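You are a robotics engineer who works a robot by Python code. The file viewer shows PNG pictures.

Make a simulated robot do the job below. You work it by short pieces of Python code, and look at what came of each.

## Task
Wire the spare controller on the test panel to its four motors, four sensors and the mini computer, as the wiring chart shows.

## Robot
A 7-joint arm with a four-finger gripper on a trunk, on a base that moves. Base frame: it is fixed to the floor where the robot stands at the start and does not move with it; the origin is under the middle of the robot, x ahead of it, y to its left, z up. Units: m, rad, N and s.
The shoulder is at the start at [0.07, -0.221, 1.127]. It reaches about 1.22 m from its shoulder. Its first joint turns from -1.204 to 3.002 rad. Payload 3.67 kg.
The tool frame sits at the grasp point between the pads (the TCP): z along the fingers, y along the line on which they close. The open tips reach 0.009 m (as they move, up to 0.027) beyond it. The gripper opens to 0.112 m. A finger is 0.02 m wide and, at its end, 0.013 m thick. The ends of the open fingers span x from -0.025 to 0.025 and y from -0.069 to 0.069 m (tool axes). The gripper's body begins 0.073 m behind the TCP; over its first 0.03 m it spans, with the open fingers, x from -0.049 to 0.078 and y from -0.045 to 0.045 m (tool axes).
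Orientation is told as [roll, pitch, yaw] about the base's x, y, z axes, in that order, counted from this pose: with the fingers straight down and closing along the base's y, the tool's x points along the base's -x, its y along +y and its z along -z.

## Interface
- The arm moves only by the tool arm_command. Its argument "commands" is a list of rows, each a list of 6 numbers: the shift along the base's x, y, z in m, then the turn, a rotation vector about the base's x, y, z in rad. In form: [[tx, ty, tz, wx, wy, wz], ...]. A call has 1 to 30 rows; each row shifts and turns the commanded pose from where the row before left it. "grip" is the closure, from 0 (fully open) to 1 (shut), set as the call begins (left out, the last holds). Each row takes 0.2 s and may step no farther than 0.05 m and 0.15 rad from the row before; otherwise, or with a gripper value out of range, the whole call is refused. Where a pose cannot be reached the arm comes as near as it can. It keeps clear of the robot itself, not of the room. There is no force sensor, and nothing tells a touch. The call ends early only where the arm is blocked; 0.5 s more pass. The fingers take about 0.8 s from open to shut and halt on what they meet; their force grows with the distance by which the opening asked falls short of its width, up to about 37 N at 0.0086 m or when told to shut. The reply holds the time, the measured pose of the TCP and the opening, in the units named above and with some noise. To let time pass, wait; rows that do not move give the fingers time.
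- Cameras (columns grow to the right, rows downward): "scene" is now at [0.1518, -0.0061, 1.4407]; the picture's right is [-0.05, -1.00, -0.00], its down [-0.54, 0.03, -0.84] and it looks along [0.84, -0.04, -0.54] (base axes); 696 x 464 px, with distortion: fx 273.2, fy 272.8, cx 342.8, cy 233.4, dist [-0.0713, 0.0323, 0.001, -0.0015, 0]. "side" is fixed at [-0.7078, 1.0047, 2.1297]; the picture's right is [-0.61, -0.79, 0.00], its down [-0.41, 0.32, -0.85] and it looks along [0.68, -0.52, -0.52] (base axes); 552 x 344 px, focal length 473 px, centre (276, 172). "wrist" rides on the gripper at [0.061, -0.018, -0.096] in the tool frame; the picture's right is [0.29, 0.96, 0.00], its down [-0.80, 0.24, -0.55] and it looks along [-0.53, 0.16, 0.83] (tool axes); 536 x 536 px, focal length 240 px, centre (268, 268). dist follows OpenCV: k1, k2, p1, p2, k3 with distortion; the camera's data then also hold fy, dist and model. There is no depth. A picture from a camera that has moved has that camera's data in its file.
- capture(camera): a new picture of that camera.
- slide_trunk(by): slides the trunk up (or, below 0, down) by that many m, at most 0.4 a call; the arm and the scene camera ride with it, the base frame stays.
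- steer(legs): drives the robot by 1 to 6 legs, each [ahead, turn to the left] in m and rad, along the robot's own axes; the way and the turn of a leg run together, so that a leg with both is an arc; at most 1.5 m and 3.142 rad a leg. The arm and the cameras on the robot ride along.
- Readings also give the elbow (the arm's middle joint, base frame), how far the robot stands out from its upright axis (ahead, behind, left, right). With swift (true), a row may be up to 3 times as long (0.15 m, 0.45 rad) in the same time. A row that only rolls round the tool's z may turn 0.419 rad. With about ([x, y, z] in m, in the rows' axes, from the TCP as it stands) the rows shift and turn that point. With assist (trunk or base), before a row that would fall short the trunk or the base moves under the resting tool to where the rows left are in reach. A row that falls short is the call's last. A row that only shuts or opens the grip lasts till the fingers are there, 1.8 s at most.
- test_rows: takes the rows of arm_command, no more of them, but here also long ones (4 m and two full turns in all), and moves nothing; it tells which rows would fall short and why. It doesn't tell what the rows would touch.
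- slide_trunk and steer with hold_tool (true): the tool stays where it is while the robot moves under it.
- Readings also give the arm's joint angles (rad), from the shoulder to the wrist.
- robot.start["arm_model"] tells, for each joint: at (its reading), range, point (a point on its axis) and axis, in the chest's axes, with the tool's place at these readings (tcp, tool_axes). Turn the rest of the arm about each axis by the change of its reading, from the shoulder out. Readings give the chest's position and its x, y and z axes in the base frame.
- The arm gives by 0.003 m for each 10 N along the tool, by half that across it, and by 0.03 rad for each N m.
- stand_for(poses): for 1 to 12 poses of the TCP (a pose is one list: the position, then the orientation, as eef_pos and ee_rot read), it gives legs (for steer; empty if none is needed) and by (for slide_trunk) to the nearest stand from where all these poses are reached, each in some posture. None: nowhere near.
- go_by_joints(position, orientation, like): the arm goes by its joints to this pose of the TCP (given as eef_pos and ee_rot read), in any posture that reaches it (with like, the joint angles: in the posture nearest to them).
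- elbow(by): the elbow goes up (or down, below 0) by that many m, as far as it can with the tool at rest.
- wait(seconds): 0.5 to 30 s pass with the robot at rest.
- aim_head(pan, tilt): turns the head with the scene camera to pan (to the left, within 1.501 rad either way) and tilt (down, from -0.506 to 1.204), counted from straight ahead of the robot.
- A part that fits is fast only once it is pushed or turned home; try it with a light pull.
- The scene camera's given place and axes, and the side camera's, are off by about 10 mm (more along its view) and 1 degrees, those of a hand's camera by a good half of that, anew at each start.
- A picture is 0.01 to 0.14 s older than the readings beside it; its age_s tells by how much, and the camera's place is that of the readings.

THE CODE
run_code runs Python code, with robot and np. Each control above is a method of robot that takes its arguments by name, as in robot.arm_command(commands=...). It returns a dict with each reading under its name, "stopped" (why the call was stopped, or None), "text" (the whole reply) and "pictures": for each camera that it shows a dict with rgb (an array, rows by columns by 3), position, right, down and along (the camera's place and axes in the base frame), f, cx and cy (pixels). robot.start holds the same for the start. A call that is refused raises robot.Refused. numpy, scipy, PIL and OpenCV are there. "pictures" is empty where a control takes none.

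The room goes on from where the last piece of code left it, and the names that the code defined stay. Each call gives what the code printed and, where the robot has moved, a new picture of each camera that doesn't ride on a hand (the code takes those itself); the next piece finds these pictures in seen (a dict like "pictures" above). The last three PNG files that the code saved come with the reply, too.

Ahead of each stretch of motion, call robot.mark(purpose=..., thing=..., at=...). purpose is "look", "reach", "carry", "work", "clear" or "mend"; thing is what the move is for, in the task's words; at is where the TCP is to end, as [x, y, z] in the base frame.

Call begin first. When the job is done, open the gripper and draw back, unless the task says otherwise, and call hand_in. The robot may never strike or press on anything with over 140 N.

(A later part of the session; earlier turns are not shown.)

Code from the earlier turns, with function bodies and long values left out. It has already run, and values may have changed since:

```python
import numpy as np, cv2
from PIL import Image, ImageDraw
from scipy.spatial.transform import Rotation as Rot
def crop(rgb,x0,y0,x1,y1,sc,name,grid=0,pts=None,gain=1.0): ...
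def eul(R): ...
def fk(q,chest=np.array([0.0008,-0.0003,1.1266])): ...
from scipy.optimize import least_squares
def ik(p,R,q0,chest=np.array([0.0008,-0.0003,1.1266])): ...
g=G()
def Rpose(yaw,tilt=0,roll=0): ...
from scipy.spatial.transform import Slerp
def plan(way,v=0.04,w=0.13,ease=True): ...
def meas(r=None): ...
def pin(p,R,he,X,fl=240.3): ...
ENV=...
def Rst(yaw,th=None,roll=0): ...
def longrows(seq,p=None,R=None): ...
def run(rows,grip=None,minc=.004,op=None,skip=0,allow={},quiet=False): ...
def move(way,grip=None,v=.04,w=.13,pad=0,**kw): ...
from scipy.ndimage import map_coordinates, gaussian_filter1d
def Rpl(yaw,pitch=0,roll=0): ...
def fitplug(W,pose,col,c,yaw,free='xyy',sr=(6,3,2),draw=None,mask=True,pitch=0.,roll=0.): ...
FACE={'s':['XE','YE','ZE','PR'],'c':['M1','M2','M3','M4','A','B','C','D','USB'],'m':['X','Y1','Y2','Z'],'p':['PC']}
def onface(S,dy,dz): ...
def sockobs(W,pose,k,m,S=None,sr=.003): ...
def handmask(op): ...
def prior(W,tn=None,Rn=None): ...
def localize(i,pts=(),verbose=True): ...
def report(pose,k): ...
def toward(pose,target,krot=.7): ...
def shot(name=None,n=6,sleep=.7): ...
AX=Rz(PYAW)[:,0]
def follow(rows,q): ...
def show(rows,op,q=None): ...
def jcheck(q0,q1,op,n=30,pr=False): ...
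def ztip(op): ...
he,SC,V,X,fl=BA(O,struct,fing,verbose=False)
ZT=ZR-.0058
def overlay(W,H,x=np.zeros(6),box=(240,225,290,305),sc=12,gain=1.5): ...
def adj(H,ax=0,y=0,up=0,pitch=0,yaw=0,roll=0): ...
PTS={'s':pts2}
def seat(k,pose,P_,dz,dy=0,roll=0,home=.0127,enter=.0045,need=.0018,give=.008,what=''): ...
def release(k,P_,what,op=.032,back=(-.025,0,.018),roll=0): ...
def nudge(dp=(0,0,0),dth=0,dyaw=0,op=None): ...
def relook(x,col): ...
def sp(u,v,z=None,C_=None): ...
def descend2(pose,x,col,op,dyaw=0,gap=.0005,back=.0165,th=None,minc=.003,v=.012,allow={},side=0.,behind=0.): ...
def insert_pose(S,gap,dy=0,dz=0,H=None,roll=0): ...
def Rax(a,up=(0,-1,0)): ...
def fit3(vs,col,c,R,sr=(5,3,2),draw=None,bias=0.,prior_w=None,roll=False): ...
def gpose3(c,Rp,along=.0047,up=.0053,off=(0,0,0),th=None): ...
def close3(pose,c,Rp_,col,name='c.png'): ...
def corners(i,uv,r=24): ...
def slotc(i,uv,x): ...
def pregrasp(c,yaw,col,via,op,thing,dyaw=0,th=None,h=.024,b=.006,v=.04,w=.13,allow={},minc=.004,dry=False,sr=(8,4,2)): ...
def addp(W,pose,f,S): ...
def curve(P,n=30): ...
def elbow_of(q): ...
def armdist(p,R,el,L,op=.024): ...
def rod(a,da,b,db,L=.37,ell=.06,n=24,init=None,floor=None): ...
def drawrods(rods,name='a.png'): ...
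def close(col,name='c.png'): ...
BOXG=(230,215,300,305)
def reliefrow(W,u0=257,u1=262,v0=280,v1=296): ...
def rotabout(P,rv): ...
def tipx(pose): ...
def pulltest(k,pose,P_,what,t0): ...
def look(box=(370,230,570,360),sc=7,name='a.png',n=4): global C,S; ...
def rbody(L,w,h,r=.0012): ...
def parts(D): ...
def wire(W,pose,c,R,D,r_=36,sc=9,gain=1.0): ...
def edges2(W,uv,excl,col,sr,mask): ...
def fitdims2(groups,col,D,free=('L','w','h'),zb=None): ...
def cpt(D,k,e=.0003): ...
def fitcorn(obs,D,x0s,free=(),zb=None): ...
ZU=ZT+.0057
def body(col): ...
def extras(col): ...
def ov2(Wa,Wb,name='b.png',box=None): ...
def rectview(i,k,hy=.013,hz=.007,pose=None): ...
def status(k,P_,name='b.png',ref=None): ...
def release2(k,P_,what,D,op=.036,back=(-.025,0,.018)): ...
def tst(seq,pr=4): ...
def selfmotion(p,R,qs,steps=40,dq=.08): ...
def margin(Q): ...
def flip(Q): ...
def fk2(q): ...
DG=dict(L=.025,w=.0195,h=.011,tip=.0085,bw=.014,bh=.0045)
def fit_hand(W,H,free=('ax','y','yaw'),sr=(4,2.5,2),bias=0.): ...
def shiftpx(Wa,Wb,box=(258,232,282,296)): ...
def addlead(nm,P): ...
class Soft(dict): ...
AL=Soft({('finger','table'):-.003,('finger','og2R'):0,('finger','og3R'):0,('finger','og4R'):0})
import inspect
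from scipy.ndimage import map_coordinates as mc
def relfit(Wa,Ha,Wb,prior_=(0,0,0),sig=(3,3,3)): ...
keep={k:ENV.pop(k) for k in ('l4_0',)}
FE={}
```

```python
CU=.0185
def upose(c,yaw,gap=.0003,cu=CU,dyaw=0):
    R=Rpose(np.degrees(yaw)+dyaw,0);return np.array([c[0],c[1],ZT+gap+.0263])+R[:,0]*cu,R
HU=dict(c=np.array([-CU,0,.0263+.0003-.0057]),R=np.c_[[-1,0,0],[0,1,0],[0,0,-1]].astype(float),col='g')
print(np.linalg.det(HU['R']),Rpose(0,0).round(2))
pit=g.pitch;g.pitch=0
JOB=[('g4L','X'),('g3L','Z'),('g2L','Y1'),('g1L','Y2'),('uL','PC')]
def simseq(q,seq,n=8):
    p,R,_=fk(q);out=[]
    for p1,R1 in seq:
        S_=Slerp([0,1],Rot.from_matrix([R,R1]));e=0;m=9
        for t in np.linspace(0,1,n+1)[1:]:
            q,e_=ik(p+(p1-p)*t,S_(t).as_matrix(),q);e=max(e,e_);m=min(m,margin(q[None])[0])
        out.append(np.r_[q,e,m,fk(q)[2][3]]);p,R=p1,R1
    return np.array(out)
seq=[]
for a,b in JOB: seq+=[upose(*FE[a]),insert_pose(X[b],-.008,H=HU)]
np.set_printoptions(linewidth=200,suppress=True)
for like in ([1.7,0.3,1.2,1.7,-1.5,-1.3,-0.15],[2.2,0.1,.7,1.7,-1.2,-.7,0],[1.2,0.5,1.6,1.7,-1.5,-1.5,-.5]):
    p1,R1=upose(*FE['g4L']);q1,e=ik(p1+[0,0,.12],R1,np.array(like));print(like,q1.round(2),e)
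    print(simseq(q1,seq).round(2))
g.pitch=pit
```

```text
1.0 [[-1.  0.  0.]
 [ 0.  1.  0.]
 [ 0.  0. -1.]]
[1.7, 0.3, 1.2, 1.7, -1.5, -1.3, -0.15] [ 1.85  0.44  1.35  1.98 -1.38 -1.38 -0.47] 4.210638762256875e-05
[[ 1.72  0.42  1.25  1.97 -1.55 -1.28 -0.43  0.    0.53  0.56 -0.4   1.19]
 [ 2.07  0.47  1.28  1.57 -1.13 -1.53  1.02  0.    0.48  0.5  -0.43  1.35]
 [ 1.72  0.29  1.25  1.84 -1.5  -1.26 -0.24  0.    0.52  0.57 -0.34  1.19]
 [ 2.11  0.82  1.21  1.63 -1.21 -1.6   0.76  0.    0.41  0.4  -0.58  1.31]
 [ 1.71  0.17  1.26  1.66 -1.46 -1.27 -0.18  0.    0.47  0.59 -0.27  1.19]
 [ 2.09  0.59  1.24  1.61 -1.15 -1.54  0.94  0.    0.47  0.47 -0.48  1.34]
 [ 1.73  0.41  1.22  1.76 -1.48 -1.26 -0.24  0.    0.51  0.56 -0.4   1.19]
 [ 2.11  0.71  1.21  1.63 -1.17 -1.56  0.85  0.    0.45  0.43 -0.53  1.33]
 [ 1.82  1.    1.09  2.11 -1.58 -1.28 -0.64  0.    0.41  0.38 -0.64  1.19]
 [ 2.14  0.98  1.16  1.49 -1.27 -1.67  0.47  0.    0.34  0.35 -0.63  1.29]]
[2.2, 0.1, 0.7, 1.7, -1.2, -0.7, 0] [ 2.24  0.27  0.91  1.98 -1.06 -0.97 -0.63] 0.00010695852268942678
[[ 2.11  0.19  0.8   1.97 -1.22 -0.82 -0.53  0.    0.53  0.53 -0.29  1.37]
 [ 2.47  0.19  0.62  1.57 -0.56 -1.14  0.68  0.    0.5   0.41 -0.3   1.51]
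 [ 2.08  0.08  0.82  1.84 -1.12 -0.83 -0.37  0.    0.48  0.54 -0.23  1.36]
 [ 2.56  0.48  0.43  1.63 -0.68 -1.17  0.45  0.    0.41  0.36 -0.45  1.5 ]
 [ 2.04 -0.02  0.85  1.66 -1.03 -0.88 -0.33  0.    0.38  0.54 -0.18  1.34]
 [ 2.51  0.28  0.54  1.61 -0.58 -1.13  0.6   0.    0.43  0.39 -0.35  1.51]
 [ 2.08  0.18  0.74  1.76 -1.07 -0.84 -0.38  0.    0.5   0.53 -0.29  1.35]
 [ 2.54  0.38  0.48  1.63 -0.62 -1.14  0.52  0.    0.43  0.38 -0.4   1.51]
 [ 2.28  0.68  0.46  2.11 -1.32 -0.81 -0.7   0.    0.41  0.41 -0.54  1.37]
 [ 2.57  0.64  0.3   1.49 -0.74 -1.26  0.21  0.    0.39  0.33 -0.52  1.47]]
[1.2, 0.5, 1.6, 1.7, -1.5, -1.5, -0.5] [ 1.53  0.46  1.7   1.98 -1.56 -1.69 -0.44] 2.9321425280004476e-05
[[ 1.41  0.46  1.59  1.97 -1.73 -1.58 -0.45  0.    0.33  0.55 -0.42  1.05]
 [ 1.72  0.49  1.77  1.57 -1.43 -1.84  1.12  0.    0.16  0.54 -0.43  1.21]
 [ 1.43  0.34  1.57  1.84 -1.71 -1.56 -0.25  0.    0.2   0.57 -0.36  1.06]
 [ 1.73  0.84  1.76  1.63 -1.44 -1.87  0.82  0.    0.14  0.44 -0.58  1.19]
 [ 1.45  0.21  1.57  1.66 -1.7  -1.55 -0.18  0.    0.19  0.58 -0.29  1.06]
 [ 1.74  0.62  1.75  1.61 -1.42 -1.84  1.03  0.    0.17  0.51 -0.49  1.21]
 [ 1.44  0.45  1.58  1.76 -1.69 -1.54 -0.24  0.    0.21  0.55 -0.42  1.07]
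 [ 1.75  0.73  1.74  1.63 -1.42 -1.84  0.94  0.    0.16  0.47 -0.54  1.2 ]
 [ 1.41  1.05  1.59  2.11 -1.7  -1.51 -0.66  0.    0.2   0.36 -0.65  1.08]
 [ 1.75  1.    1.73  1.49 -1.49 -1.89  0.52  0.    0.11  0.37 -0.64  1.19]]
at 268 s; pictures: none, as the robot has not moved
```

```python
ENV['og4L']=(.59,.62,.055,.098,.801,.812)
Pl=rod(X['M3']-AX*.036,-AX,[.611,.057,ZU],[.38,-.92,0]);addlead('l3',Pl);print(Pl.round(3)[::3])
qc=np.array(g.last['joint angles']);p1,R1=upose(*FE['g4L'])
for dz,like in ((.03,[2.2,0.1,.7,1.7,-1.2,-.7,0]),(.12,[2.2,0.1,.7,1.7,-1.2,-.7,0]),(.12,[2.5,0.1,.4,1.7,-.8,-.7,-.7])):
    q1,e=ik(p1+[0,0,dz],R1,np.array(like));print(dz,q1.round(2),e)
    print(jcheck(qc,q1,.03,pr=True))
```

```text
[[ 0.785 -0.179  0.982]
 [ 0.751 -0.167  0.955]
 [ 0.733 -0.147  0.917]
 [ 0.717 -0.123  0.881]
 [ 0.699 -0.094  0.849]
 [ 0.678 -0.061  0.824]
 [ 0.655 -0.024  0.809]
 [ 0.632  0.016  0.805]
 [ 0.611  0.057  0.806]]
0.03 [ 2.15  0.2   0.82  1.98 -1.17 -0.84 -0.56] 9.886444738286434e-05
0.0 [ 0.759 -0.178  1.023] [ 0.96  0.01 -0.29] el [ 0.4  -0.39  1.49]
0.17 [ 0.748 -0.063  0.988] [ 0.82  0.36 -0.44] el [ 0.42 -0.38  1.48]
0.33 [0.706 0.025 0.952] [ 0.57  0.58 -0.58] el [ 0.44 -0.36  1.46]
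0.5 [0.654 0.075 0.918] [ 0.28  0.63 -0.73] el [ 0.46 -0.35  1.45]
0.67 [0.613 0.089 0.886] [ 0.06  0.51 -0.86] el [ 0.48 -0.33  1.43]
0.83 [0.597 0.078 0.864] [-0.04  0.28 -0.96] el [ 0.5  -0.32  1.41]
1.0 [0.611 0.057 0.857] [ 0. -0. -1.] el [ 0.52 -0.3   1.39]
[(('finger', 'l1_0'), -8, np.float64(0.13)), (('finger', 'l2_0'), -7, np.float64(0.1)), (('finger', 'l1_3'), -6, np.float64(0.17)), (('finger', 'plugM2'), -1, np.float64(0.1))]
0.12 [ 2.24  0.27  0.91  1.98 -1.06 -0.97 -0.63] 0.00010695852268942678
0.0 [ 0.759 -0.178  1.023] [ 0.96  0.01 -0.29] el [ 0.4  -0.39  1.49]
0.17 [ 0.748 -0.059  0.999] [ 0.82  0.37 -0.44] el [ 0.42 -0.38  1.48]
0.33 [0.705 0.033 0.978] [ 0.56  0.6  -0.57] el [ 0.43 -0.37  1.47]
0.5 [0.652 0.084 0.958] [ 0.27  0.65 -0.71] el [ 0.45 -0.36  1.46]
0.67 [0.612 0.097 0.943] [ 0.05  0.52 -0.85] el [ 0.46 -0.35  1.45]
0.83 [0.597 0.084 0.936] [-0.05  0.29 -0.96] el [ 0.47 -0.34  1.44]
1.0 [0.611 0.057 0.947] [ 0. -0. -1.] el [ 0.49 -0.33  1.42]
[(('finger', 'l1_0'), -8, np.float64(0.13)), (('finger', 'l2_0'), -4, np.float64(0.1)), (('finger', 'l1_3'), 0, np.float64(0.17)), (('finger', 'plugM2'), 1, np.float64(0.1))]
0.12 [ 2.43  0.08  0.68  1.98 -0.74 -0.75 -0.86] 2.5151564779733303e-05
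0.0 [ 0.759 -0.178  1.023] [ 0.96  0.01 -0.29] el [ 0.4  -0.39  1.49]
0.17 [ 0.757 -0.08   1.008] [ 0.86  0.3  -0.42] el [ 0.41 -0.37  1.5 ]
0.33 [ 0.73  -0.001  0.989] [ 0.66  0.49 -0.57] el [ 0.41 -0.34  1.5 ]
0.5 [0.69  0.052 0.97 ] [ 0.43  0.55 -0.72] el [ 0.42 -0.32  1.5 ]
0.67 [0.651 0.075 0.952] [ 0.21  0.47 -0.86] el [ 0.42 -0.29  1.5 ]
0.83 [0.622 0.074 0.943] [ 0.06  0.27 -0.96] el [ 0.43 -0.27  1.5 ]
1.0 [0.611 0.057 0.947] [ 0. -0. -1.] el [ 0.43 -0.24  1.5 ]
[(('finger', 'l1_0'), -8, np.float64(0.17)), (('finger', 'l2_0'), -2, np.float64(0.07)), (('finger', 'plugM2'), 0, np.float64(0.13)), (('finger', 'l1_3'), 1, np.float64(0.23))]
at 268 s; pictures: none, as the robot has not moved
```

```python
pb=np.array([.695,-.165,1.06]);Rb=Rst(6,68)
rows=plan([(pb,Rb)],.035,.13);show(rows,.032);qb=follow(rows,qc)[-1,:7];print(qb.round(2))
for dz,like in ((.07,[2.2,0.1,.7,1.7,-1.2,-.7,0]),(.07,[2.4,0.15,.6,1.9,-.9,-.75,-.7])):
    q1,e=ik(p1+[0,0,dz],R1,np.array(like));print(dz,q1.round(2),e)
    print(jcheck(qb,q1,.032,pr=True))
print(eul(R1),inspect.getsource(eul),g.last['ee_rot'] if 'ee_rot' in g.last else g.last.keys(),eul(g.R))
```

```text
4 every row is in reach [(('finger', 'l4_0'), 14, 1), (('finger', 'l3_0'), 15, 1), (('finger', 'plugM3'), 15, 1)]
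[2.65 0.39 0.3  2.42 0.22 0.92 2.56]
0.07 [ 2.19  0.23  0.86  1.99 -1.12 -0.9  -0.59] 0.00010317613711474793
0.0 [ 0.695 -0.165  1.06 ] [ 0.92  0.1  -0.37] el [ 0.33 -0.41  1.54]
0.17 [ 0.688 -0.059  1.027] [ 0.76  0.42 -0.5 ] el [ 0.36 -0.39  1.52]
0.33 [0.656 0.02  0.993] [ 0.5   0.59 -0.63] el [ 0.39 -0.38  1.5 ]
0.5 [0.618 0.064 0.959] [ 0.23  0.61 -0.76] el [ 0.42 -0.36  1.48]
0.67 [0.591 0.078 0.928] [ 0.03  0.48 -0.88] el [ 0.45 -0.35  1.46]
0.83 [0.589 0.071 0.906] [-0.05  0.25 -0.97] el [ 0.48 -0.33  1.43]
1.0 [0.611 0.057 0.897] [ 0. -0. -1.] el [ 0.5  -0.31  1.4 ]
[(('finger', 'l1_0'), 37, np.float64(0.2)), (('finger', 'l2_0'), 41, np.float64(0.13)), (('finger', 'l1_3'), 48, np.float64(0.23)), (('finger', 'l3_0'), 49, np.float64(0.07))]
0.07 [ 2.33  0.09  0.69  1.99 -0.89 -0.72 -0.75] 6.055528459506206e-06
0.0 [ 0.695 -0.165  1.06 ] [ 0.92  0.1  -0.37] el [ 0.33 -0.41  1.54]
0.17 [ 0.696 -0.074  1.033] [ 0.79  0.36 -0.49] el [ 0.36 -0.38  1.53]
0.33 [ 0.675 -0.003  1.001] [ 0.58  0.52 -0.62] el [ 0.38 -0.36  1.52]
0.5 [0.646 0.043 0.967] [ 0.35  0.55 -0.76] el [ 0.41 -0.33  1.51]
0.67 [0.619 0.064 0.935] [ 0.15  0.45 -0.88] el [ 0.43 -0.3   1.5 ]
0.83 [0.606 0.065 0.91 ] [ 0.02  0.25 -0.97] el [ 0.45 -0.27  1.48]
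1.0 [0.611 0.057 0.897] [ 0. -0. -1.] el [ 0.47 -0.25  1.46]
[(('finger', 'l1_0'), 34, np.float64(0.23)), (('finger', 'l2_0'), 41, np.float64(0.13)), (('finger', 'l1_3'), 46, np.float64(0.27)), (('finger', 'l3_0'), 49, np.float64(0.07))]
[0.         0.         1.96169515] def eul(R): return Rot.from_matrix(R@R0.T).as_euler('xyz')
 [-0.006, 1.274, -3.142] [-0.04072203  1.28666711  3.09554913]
at 268 s; pictures: scene, side
```

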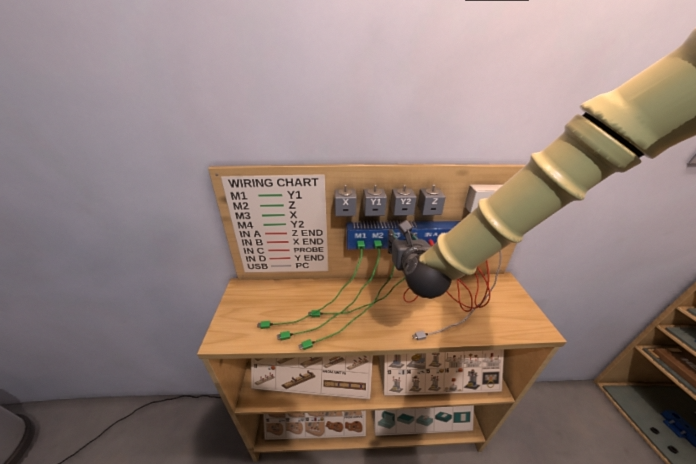

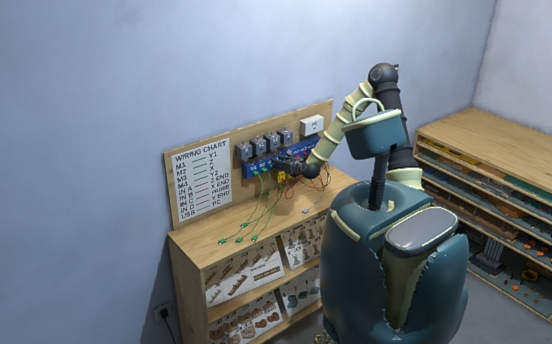

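```python
pb=np.array([.695,-.16,1.062]);Rb=Rst(8,72)
robot.mark(purpose='reach',thing="free plug of M3's green lead (for motor X)",at=p1.tolist())
r=move([(pb,Rb)],grip=1-.028/.112,v=.035,allow=AL)
W=shot('a.png');pose=localize(len(g.views)-1,PTS['c'])
print(FACE,{k:len(v) for k,v in PTS.items()})
Image.fromarray(np.vstack([np.hstack([rectview(len(g.views)-1,k) for k in ks]) for ks in (('X','Y1'),('Y2','Z'))])).save('b.png')
print(jcheck(np.array(g.last['joint angles']),ik(p1+[0,0,.07],R1,np.array([2.25,.15,.75,1.9,-1.05,-.8,-.6]))[0],.03))
```

```text
clear [('finger/l4_0', 14.4, 1), ('finger/plugM3', 15.3, 1), ('finger/l3_0', 15.6, 1)] rows 4
t 268.7 pos [ 0.6948 -0.1611  1.0596] err [-0.2 -1.1 -2.4] rot [-0.66  0.8   0.83] open 0.0279 ('q', [2.618, 0.419, 0.298, 2.431, 0.103, 0.979, 2.569], 'el', [0.3398, -0.4225, 1.531], 'ch', [-0.0005, 0.0, 1.1306])
view 154 nu 1 diff [6.8, 1.1, 7.4, 1.2]
loc ['Y1', 'Y2', 'Z'] 9 patches; shift [-0.68 -1.15  0.35] [-0.04 -0.01  0.05] rms px 0.13
{'s': ['XE', 'YE', 'ZE', 'PR'], 'c': ['M1', 'M2', 'M3', 'M4', 'A', 'B', 'C', 'D', 'USB'], 'm': ['X', 'Y1', 'Y2', 'Z'], 'p': ['PC']} {'s': 12, 'c': 18}
[(('finger', 'l1_0'), 34, np.float64(0.2)), (('finger', 'l2_0'), 38, np.float64(0.13)), (('finger', 'l1_3'), 44, np.float64(0.23)), (('finger', 'l3_0'), 47, np.float64(0.07))]
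at 269 s; pictures: scene, side, a.png, b.png
```

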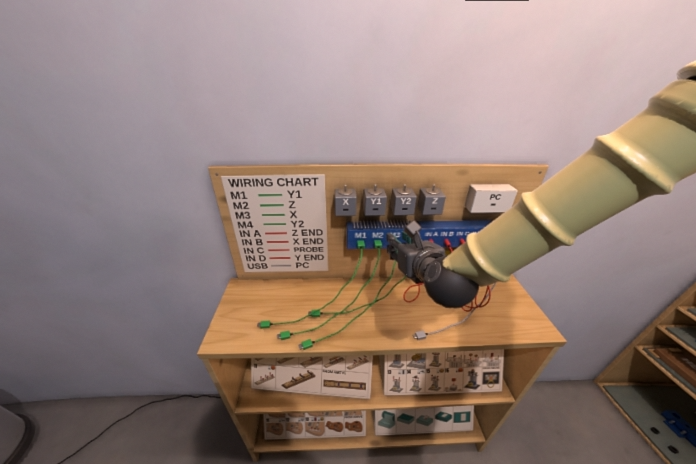

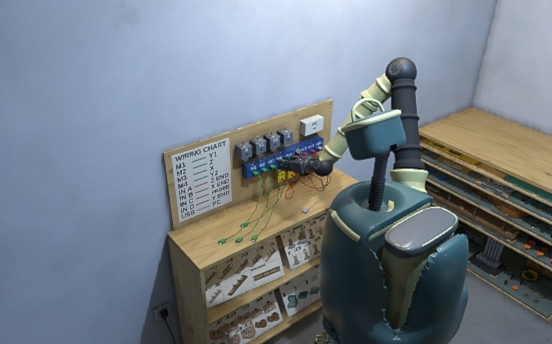

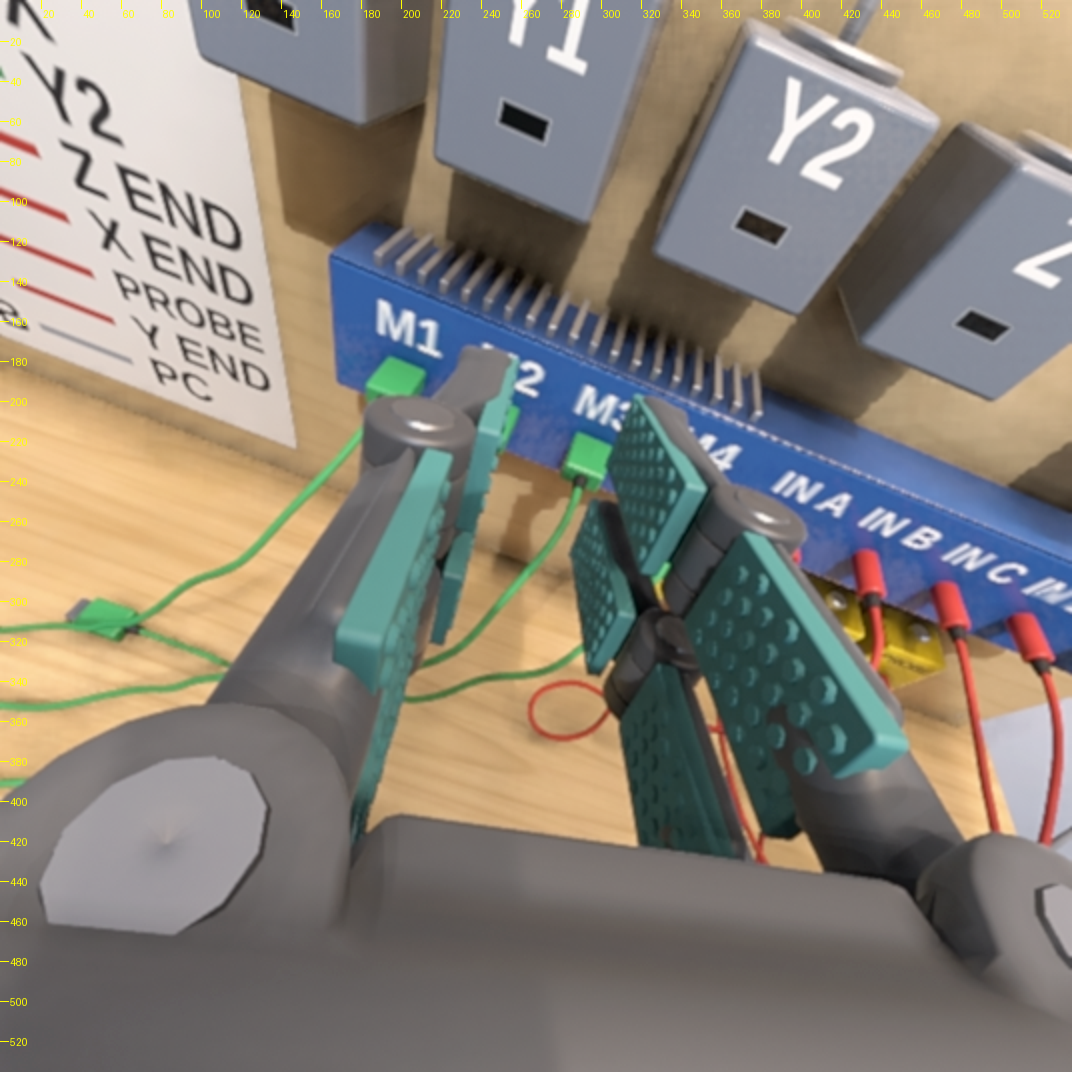

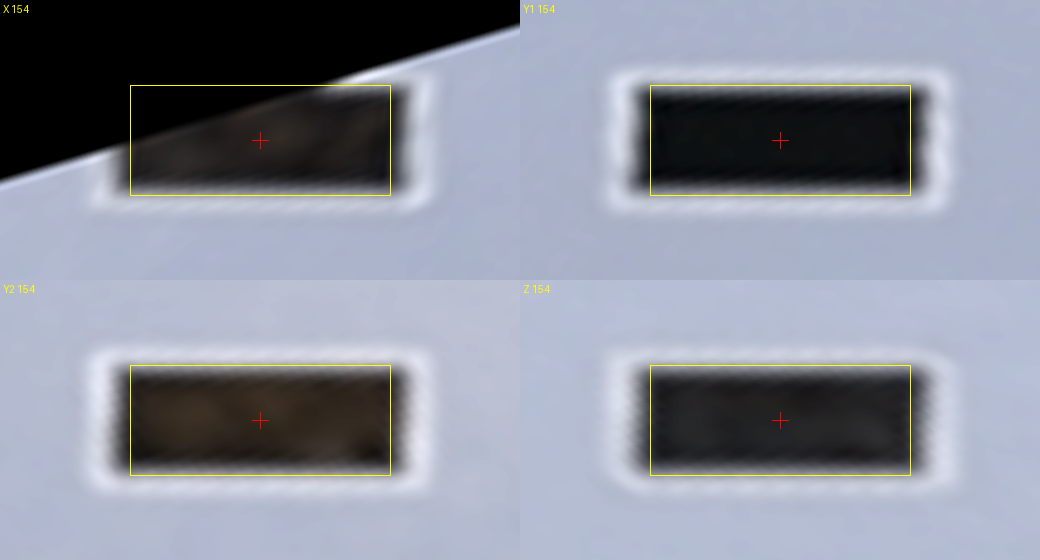

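```python
addp(W,pose,'m',X['Y2'])
pq=p1+[0,0,.07]
q1,e=ik(pq,R1,np.array([2.25,.15,.75,1.9,-1.05,-.8,-.6]));print(q1.round(2),e)
r=robot.go_by_joints(position=pq.tolist(),orientation=eul(R1).tolist(),like=q1.tolist());print(r['text'])
g.last=r;g.p,g.R=pq.copy(),R1.copy()
p_,R_=meas(r);print(((p_-g.p)*1e3).round(1),np.degrees(Rot.from_matrix(R_@g.R.T).as_rotvec()).round(2))
W=shot('a.png');pose=prior(W)
```

```text
m 2
[ 2.25  0.17  0.78  1.99 -1.03 -0.82 -0.65] 8.550217355156586e-06
t: 274.0
eef_pos: [0.6122, 0.0573, 0.8988]
ee_rot: [-0.004, 0.0, 1.962]
opening: 0.0279
joint angles: [2.269, 0.148, 0.757, 1.986, -1.004, -0.787, -0.665]
elbow: [0.4853, -0.2762, 1.4417]
trunk travel left (down, up): [-0.58, 0.26]
robot x, y, heading: [-0.0022, 0.0022, -0.001]
stands out: [0.675, 0.28, 0.3, 0.362]
chest position: [-0.0003, -0.0002, 1.1308]
chest axes: [[1.0, 0.0, -0.0004], [0.0, 1.0, 0.0004], [0.0004, -0.0004, 1.0]]
head pan, tilt: [-0.052, 0.574]
[ 1.2 -0.1  1.7] [ 0.09 -0.21  0.02]
view 155 nu 1 diff [1.9, 5.3, 11.4, 2.5]
at 274 s; pictures: scene, side, a.png
```

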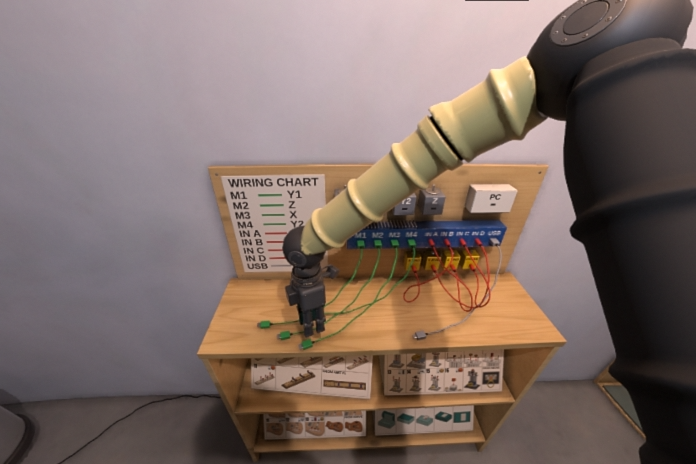

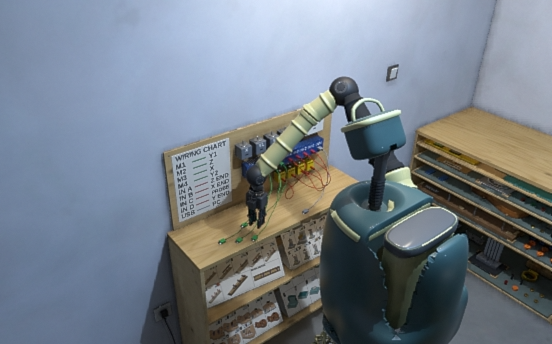

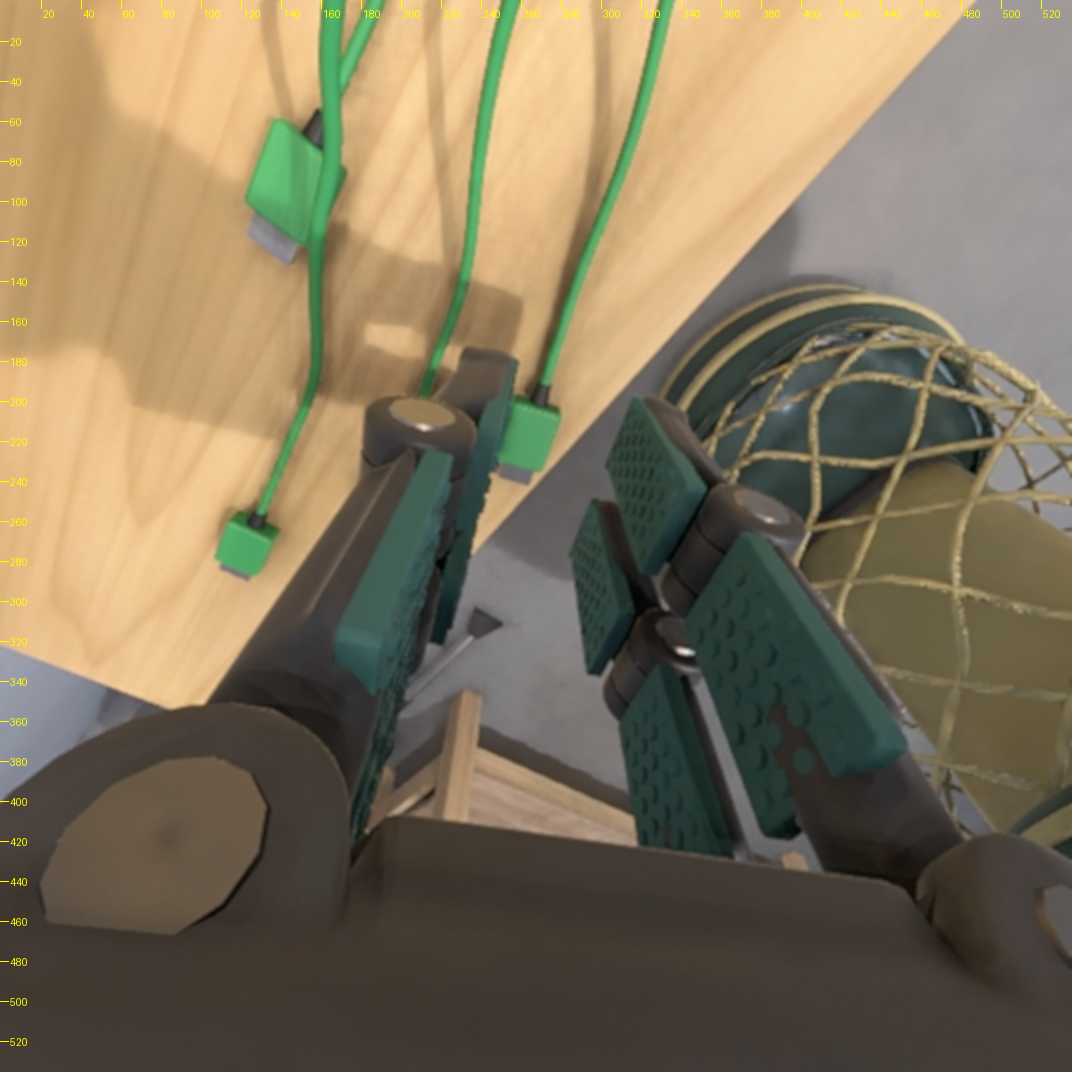

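```python
out=[]
for nm in ('g4L','g2L','g1L'):
    x,info=fitplug(W,pose,'g',*FE[nm],draw='c.png');print(nm,x[:3].round(4),np.degrees(x[3]).round(1),info,FE[nm][0].round(4))
    out.append(wire(W,pose,x[:3],Rpl(*x[3:]),DG,r_=30 if nm!='g1L' else 45,sc=9 if nm!='g1L' else 6))
    if nm=='g4L': x4=x
Image.fromarray(np.hstack(out)).save('c.png')
pit=g.pitch;g.pitch=0
print(robot.test_rows(commands=np.array(longrows([upose(x4[:3],x4[3]),(np.array([.66,0,1.05]),Rpose(50,0)),insert_pose(X['X'],-.015,H=HU)])).tolist())['text'])
g.pitch=pit
```

```text
g4L [0.6055 0.0769 0.8062] 110.6 {'n': 41, 'rms': 0.260898216138389, 'bias': -0.02710663218300624, 'uv': array([262.65150532, 219.10243028])} [0.604  0.0745 0.8062]
Traceback (most recent call last):
  File "code185", line 3, in <module>
    x,info=fitplug(W,pose,'g',*FE[nm],draw='c.png');print(nm,x[:3].round(4),np.degrees(x[3]).round(1),info,FE[nm][0].round(4))
           ~~~~~~~^^^^^^^^^^^^^^^^^^^^^^^^^^^^^^^^^
  File "code19", line 48, in fitplug
    z=least_squares(res,np.zeros(len(idx)),x_scale=np.array([1e-3,1e-3,1e-3,.05,.05,.05])[idx],loss='soft_l1',f_scale=.3);x[idx]+=z.x
  File "code19", line 47, in res
    y=x.copy();y[idx]+=d;return sdist(T(y,B),e)
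                                ~~~~~^^^^^^^^^^
  File "code13", line 6, in sdist
    eq=ConvexHull(uv).equations; return (px@eq[:,:2].T+eq[:,2]).max(1)
                                         ~~^~~~~~~~~~~
ValueError: matmul: Input operand 1 has a mismatch in its core dimension 0, with gufunc signature (n?,k),(k,m?)->(n?,m?) (size 2 is different from 0)
at 274 s; pictures: c.png
```

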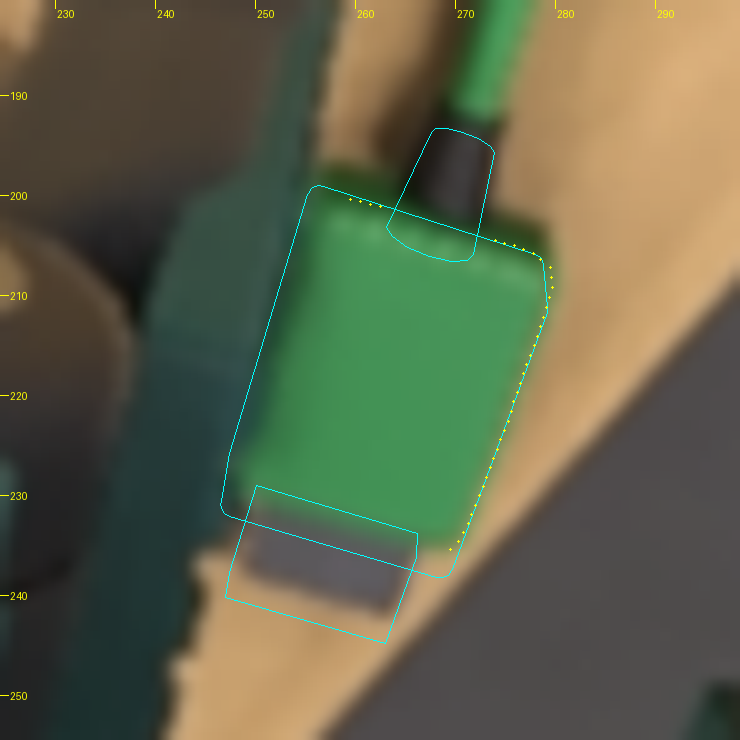

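```python
def topfit(W,pose,x0,free=(0,1,3),sr=(3,2,1.5),col='g',D=None,ins=(.0003,.0004,.0007),use='frlb',ret=False,mask=True):
    """fit the edges of the plug's top face (front, right, left, back) by the brightness of its colour"""
    D=D or DG;L,w,h=D['L'],D['w'],D['h'];I=W['rgb'].astype(float)
    G=(I[...,1]-np.maximum(I[...,0],I[...,2])) if col=='g' else I[...,2]
    m=handmask(W['open']) if mask else np.zeros((536,536),bool);x=np.array(x0,float);free=list(free)
    T=lambda x,Q:pin(*pose,he,Q@Rpl(*x[3:]).T+x[:3])
    Q=[];N=[];tag=[]
    for t in np.linspace(-.8,.8,11):
        for k,q,n in (('f',(L/2-ins[0],t*w/2,h/2),(1,0,0)),('b',(-L/2+ins[2],t*w/2,h/2),(-1,0,0)),('l',(t*L/2,w/2-ins[1],h/2),(0,1,0)),('r',(t*L/2,-w/2+ins[1],h/2),(0,-1,0))):
            if k in use: Q.append(q);N.append(n);tag.append(k)
    Q=np.array(Q);N=np.array(N,float);tag=np.array(tag)
    for s_ in sr:
        uv=T(x,Q);tg=T(x,Q+np.cross(N,[0,0,1])*1e-3)-uv;n=np.c_[tg[:,1],-tg[:,0]];n/=np.linalg.norm(n,axis=1)[:,None];n*=np.sign(((T(x,Q+N*1e-3)-uv)*n).sum(1))[:,None]
        ts=np.arange(-s_-1.5,s_+1.51,.1);P=uv[:,None]+n[:,None]*ts[None,:,None];v=mc(G,[P[...,1],P[...,0]],order=3,mode='nearest');d=-np.gradient(gaussian_filter1d(v,5,axis=1),axis=1)[:,15:-15]
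        j=d.argmax(1);e=uv+n*ts[15:-15][j][:,None];ei=np.clip(np.round(e).astype(int),0,535)
        ok=(j>0)&(j<d.shape[1]-1)&~m[ei[:,1],ei[:,0]]&(d.max(1)>.4)
        def res(dd):
            y=x.copy();y[free]+=dd;return np.r_[((T(y,Q)-e)*n).sum(1)[ok],dd/np.array([.02,.02,.02,.5,.5,.5])[free]]
        z=least_squares(res,np.zeros(len(free)),x_scale=np.array([1e-3,1e-3,1e-3,.05,.05,.05])[free],loss='soft_l1',f_scale=.3);x[free]+=z.x
    r_=z.fun[:ok.sum()];print('topfit',x[:3].round(4),np.degrees(x[3:]).round(1),{k:(int((tag[ok]==k).sum()),round(float(np.median(r_[tag[ok]==k])),2)) for k in use if (tag[ok]==k).any()})
    return x
x4=topfit(W,pose,np.r_[.6063,.0747,ZU,np.radians(111),0,0],mask=False,use='frb')
x4b=topfit(W,pose,np.r_[.6063,.0747,ZU,np.radians(111),0,0],mask=False,use='flb')
x2=topfit(W,pose,np.r_[FE['g2L'][0],FE['g2L'][1],0,0]);x1=topfit(W,pose,np.r_[FE['g1L'][0],FE['g1L'][1],0,0],sr=(5,3,2))
Image.fromarray(np.hstack([wire(W,pose,x[:3],Rpl(*x[3:]),DG,r_=r_,sc=sc) for x,r_,sc in ((x4b,30,9),(x2,30,9),(x1,45,6))])).save('c.png')
pit=g.pitch;g.pitch=0
print(robot.test_rows(commands=np.array(longrows([upose(x4[:3],x4[3]),(np.array([.66,0,1.05]),Rpose(50,0)),insert_pose(X['X'],-.015,H=HU)])).tolist())['text'])
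g.pitch=pit
```

```text
topfit [0.6061 0.0748 0.8062] [112.6   0.    0. ] {'f': (11, -0.02), 'r': (11, -0.01)}
topfit [0.606  0.0748 0.8062] [111.3   0.    0. ] {'f': (11, -0.0), 'l': (11, -0.02)}
topfit [0.672  0.198  0.8062] [94.  0.  0.] {}
topfit [0.7102 0.0563 0.8062] [90.2  0.   0. ] {'f': (11, 0.02), 'r': (11, -0.05), 'l': (1, -1.64)}
every row is in reach
at 274 s; pictures: scene, side, c.png
```

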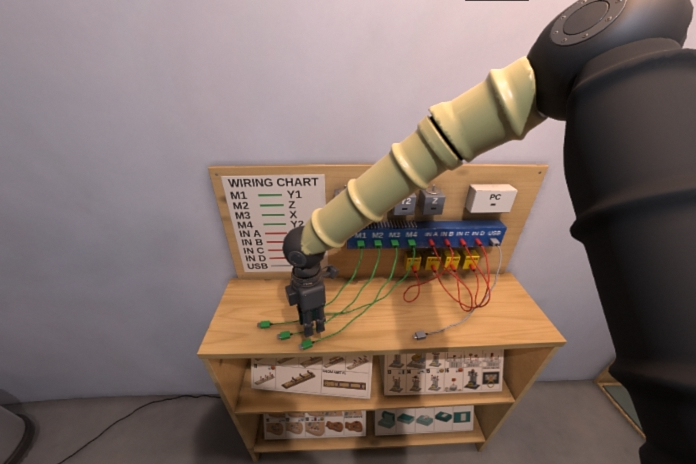

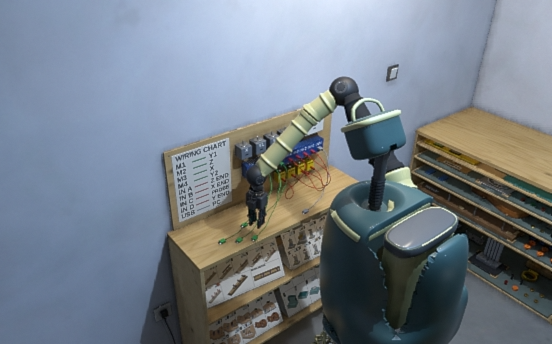

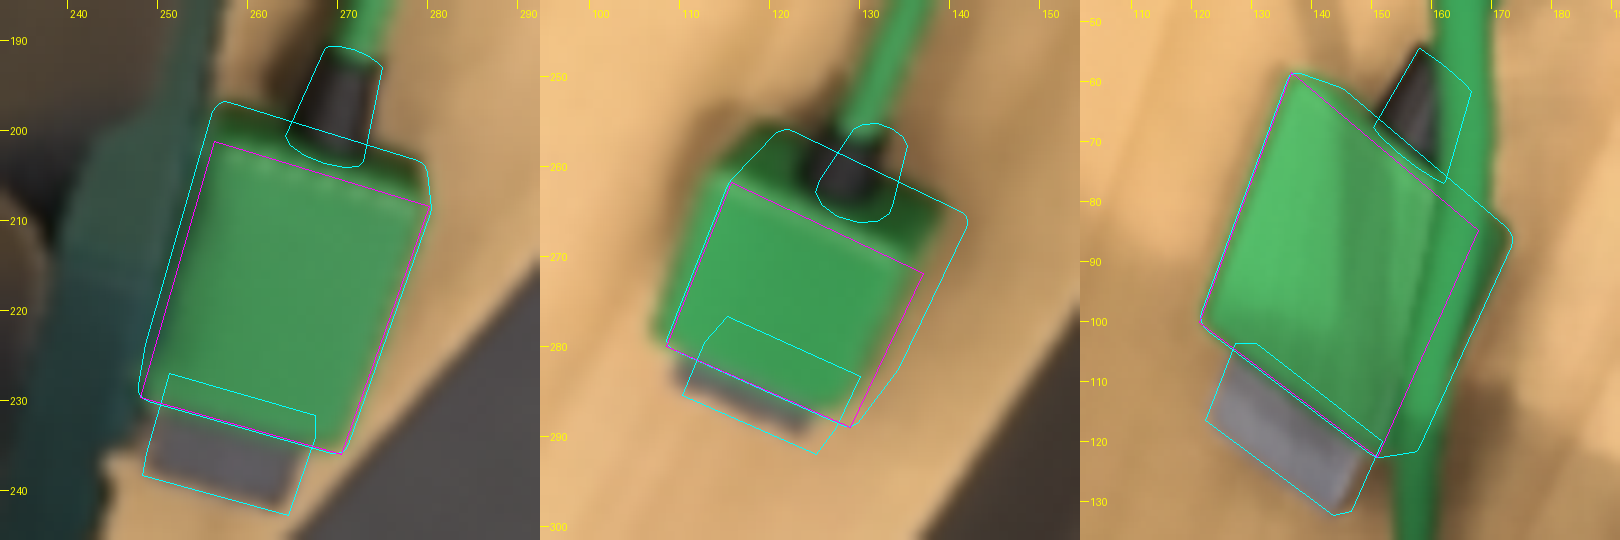

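```python
def ufit(x,col='g',D=None,name='b.png',use='frb'):
    W=shot();pose=prior(W);x=topfit(W,pose,x,mask=False,use=use,col=col,D=D)
    c=pose[1].T@(x[:3]-pose[0]);dy=np.degrees(x[3]-np.arctan2(-pose[1][1,0],-pose[1][0,0]))
    print('centre in tool',(c*1e3).round(2),'dyaw',dy.round(1),'tilt',np.degrees(np.arccos(-pose[1][2,2])).round(2),'cmd z',g.p[2].round(4),'est z',pose[0][2].round(4))
    Image.fromarray(wire(W,pose,x[:3],Rpl(*x[3:]),D or DG,r_=40,sc=11,gain=1.2)).save(name);g.pre=(len(g.views)-1,pose,x);return W,pose,x
def udescend(pose,x,gap=-.0002,cu=CU,v=.02):
    pt,Rt=upose(x[:3],x[3],gap,cu);dR=Rot.from_rotvec(.7*Rot.from_matrix(Rt@pose[1].T).as_rotvec()).as_matrix()
    pc=g.p+pt-pose[0];Rc=dR@g.R;h=g.p[2]-pc[2]
    way=([(pc+[0,0,.016],Rc)] if h>.03 else [])+[(pc,Rc)]
    return move(way,v=v,allow=AL,minc=.002)
x=np.r_[.6063,.0748,ZU,np.radians(112),0,0];del ENV['og4L']
robot.mark(purpose='reach',thing="free plug of M3's green lead (for motor X)",at=upose(x[:3],x[3])[0].tolist())
r=udescend(pose,x)
W,pose,x=ufit(x)
crop(W['rgb'],0,0,536,536,2,'a.png',20,gain=1.2)
```

```text
clear [('finger/table', -1.1, 5), ('finger/cab', 19.4, 5), ('finger/og3L', 24.2, 5)] rows 5
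t 275.3 pos [0.6128 0.0591 0.8283] err [0.3 1.6 2.5] rot [ 0.06 -0.1   0.07] open 0.0279 ('q', [2.192, 0.082, 0.682, 1.965, -1.065, -0.681, -0.62], 'el', [0.5092, -0.2416, 1.4111], 'ch', [-0.0006, -0.0001, 1.1309])
view 156 nu 1 diff [2.3, 12.0, 4.6, 7.3]
topfit [0.6067 0.0755 0.8062] [114.5   0.    0. ] {'f': (11, 0.0), 'r': (11, -0.02)}
centre in tool [-18.03  -0.77  21.79] dyaw 2.3 tilt 0.13 cmd z 0.8258 est z 0.828
at 275 s; pictures: scene, side, b.png, a.png
```

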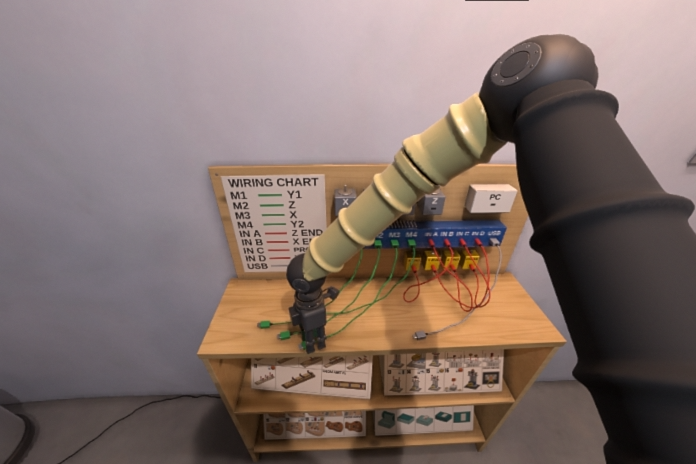

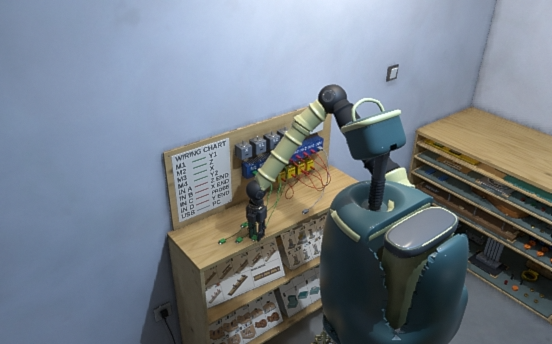

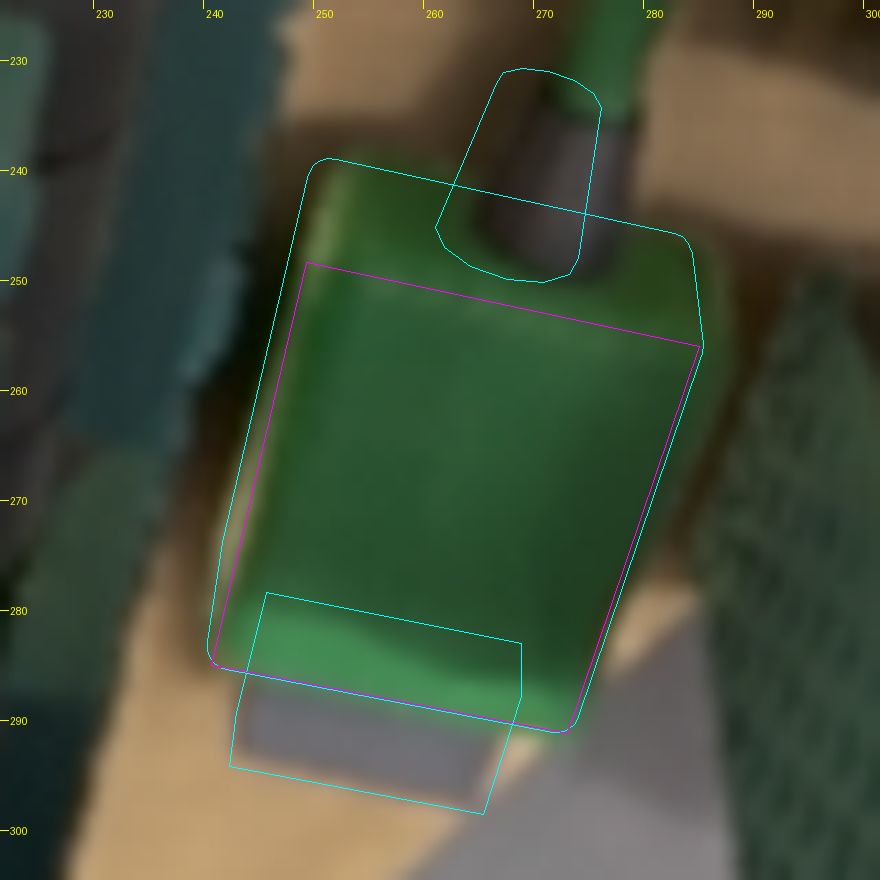

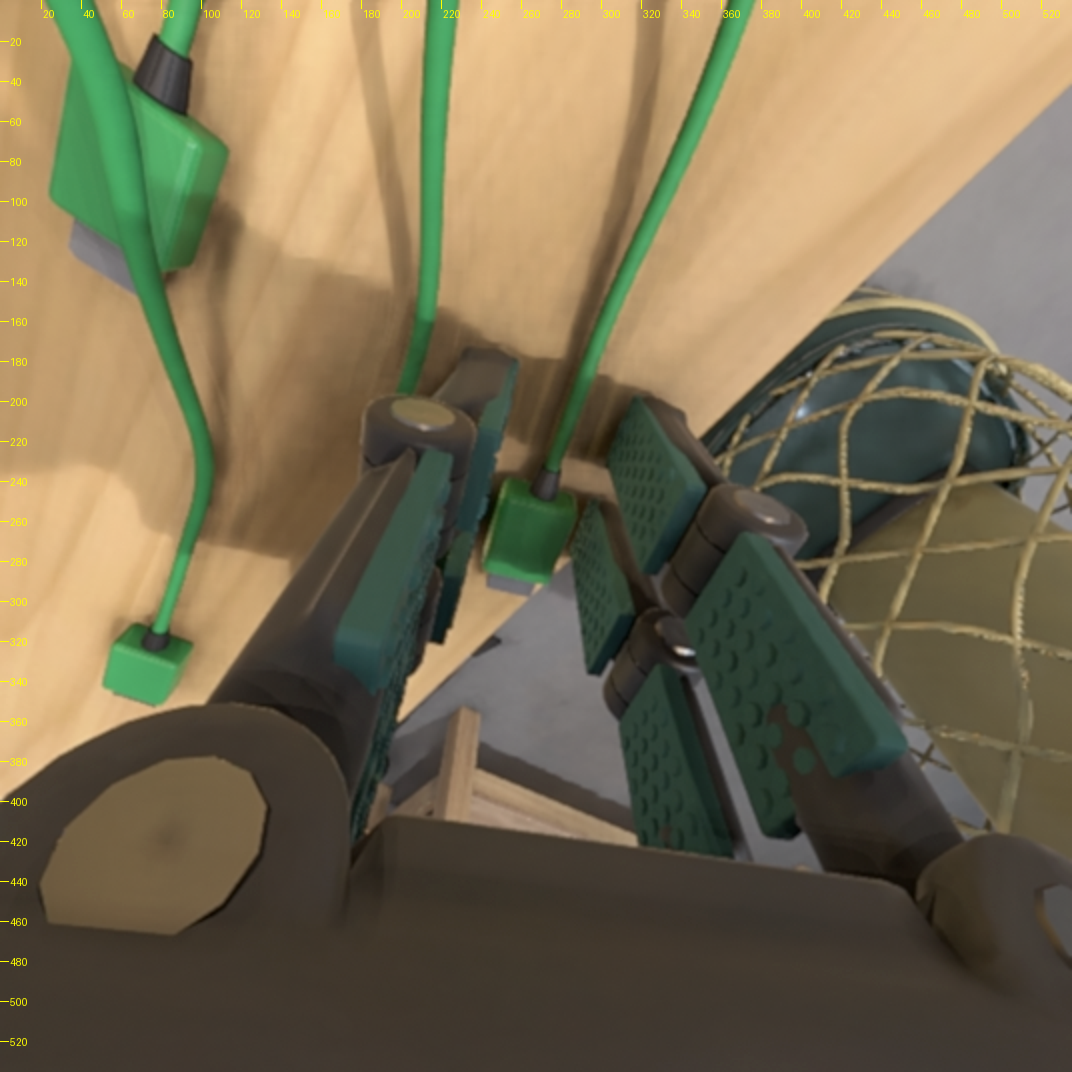

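```python
BOXG_old=BOXG;print(BOXG)
def uclose(col='g',D=None):
    i,pose,xg=g.pre
    r=run(np.zeros((1,6)),grip=1,minc=-1,quiet=True)
    W=shot();c=pose[1].T@(xg[:3]-pose[0]);c[1]=0
    ax=pose[1].T@np.array([np.cos(xg[3]),np.sin(xg[3]),0]);ax[1]=0;ax/=np.linalg.norm(ax);up=np.cross(ax,[0,1,0])
    g.H=dict(c=c,R=np.c_[ax,[0,1,0],up],col=col);g.ref=W;print(c*1e3,g.H['R'].round(3))
    Image.fromarray(np.hstack([overlay(g.views[i],g.H,box=BOXG,sc=9,gain=1.8),overlay(W,g.H,box=BOXG,sc=9,gain=1.8)])).save('c.png')
BOXG=(230,222,300,312)
uclose()
```

```text
(230, 215, 300, 305)
t 276.1 pos [0.6127 0.059  0.828 ] err [0.2 1.5 2.2] rot [ 0.08 -0.15  0.07] open 0.0204 
view 157 nu 1 diff [2.1, 1.2, 5.6, 5.8]
[-18.03442194   0.          21.78588857] [[-1.     0.    -0.001]
 [ 0.     1.     0.   ]
 [ 0.001  0.    -1.   ]]
at 276 s; pictures: scene, side, c.png
```

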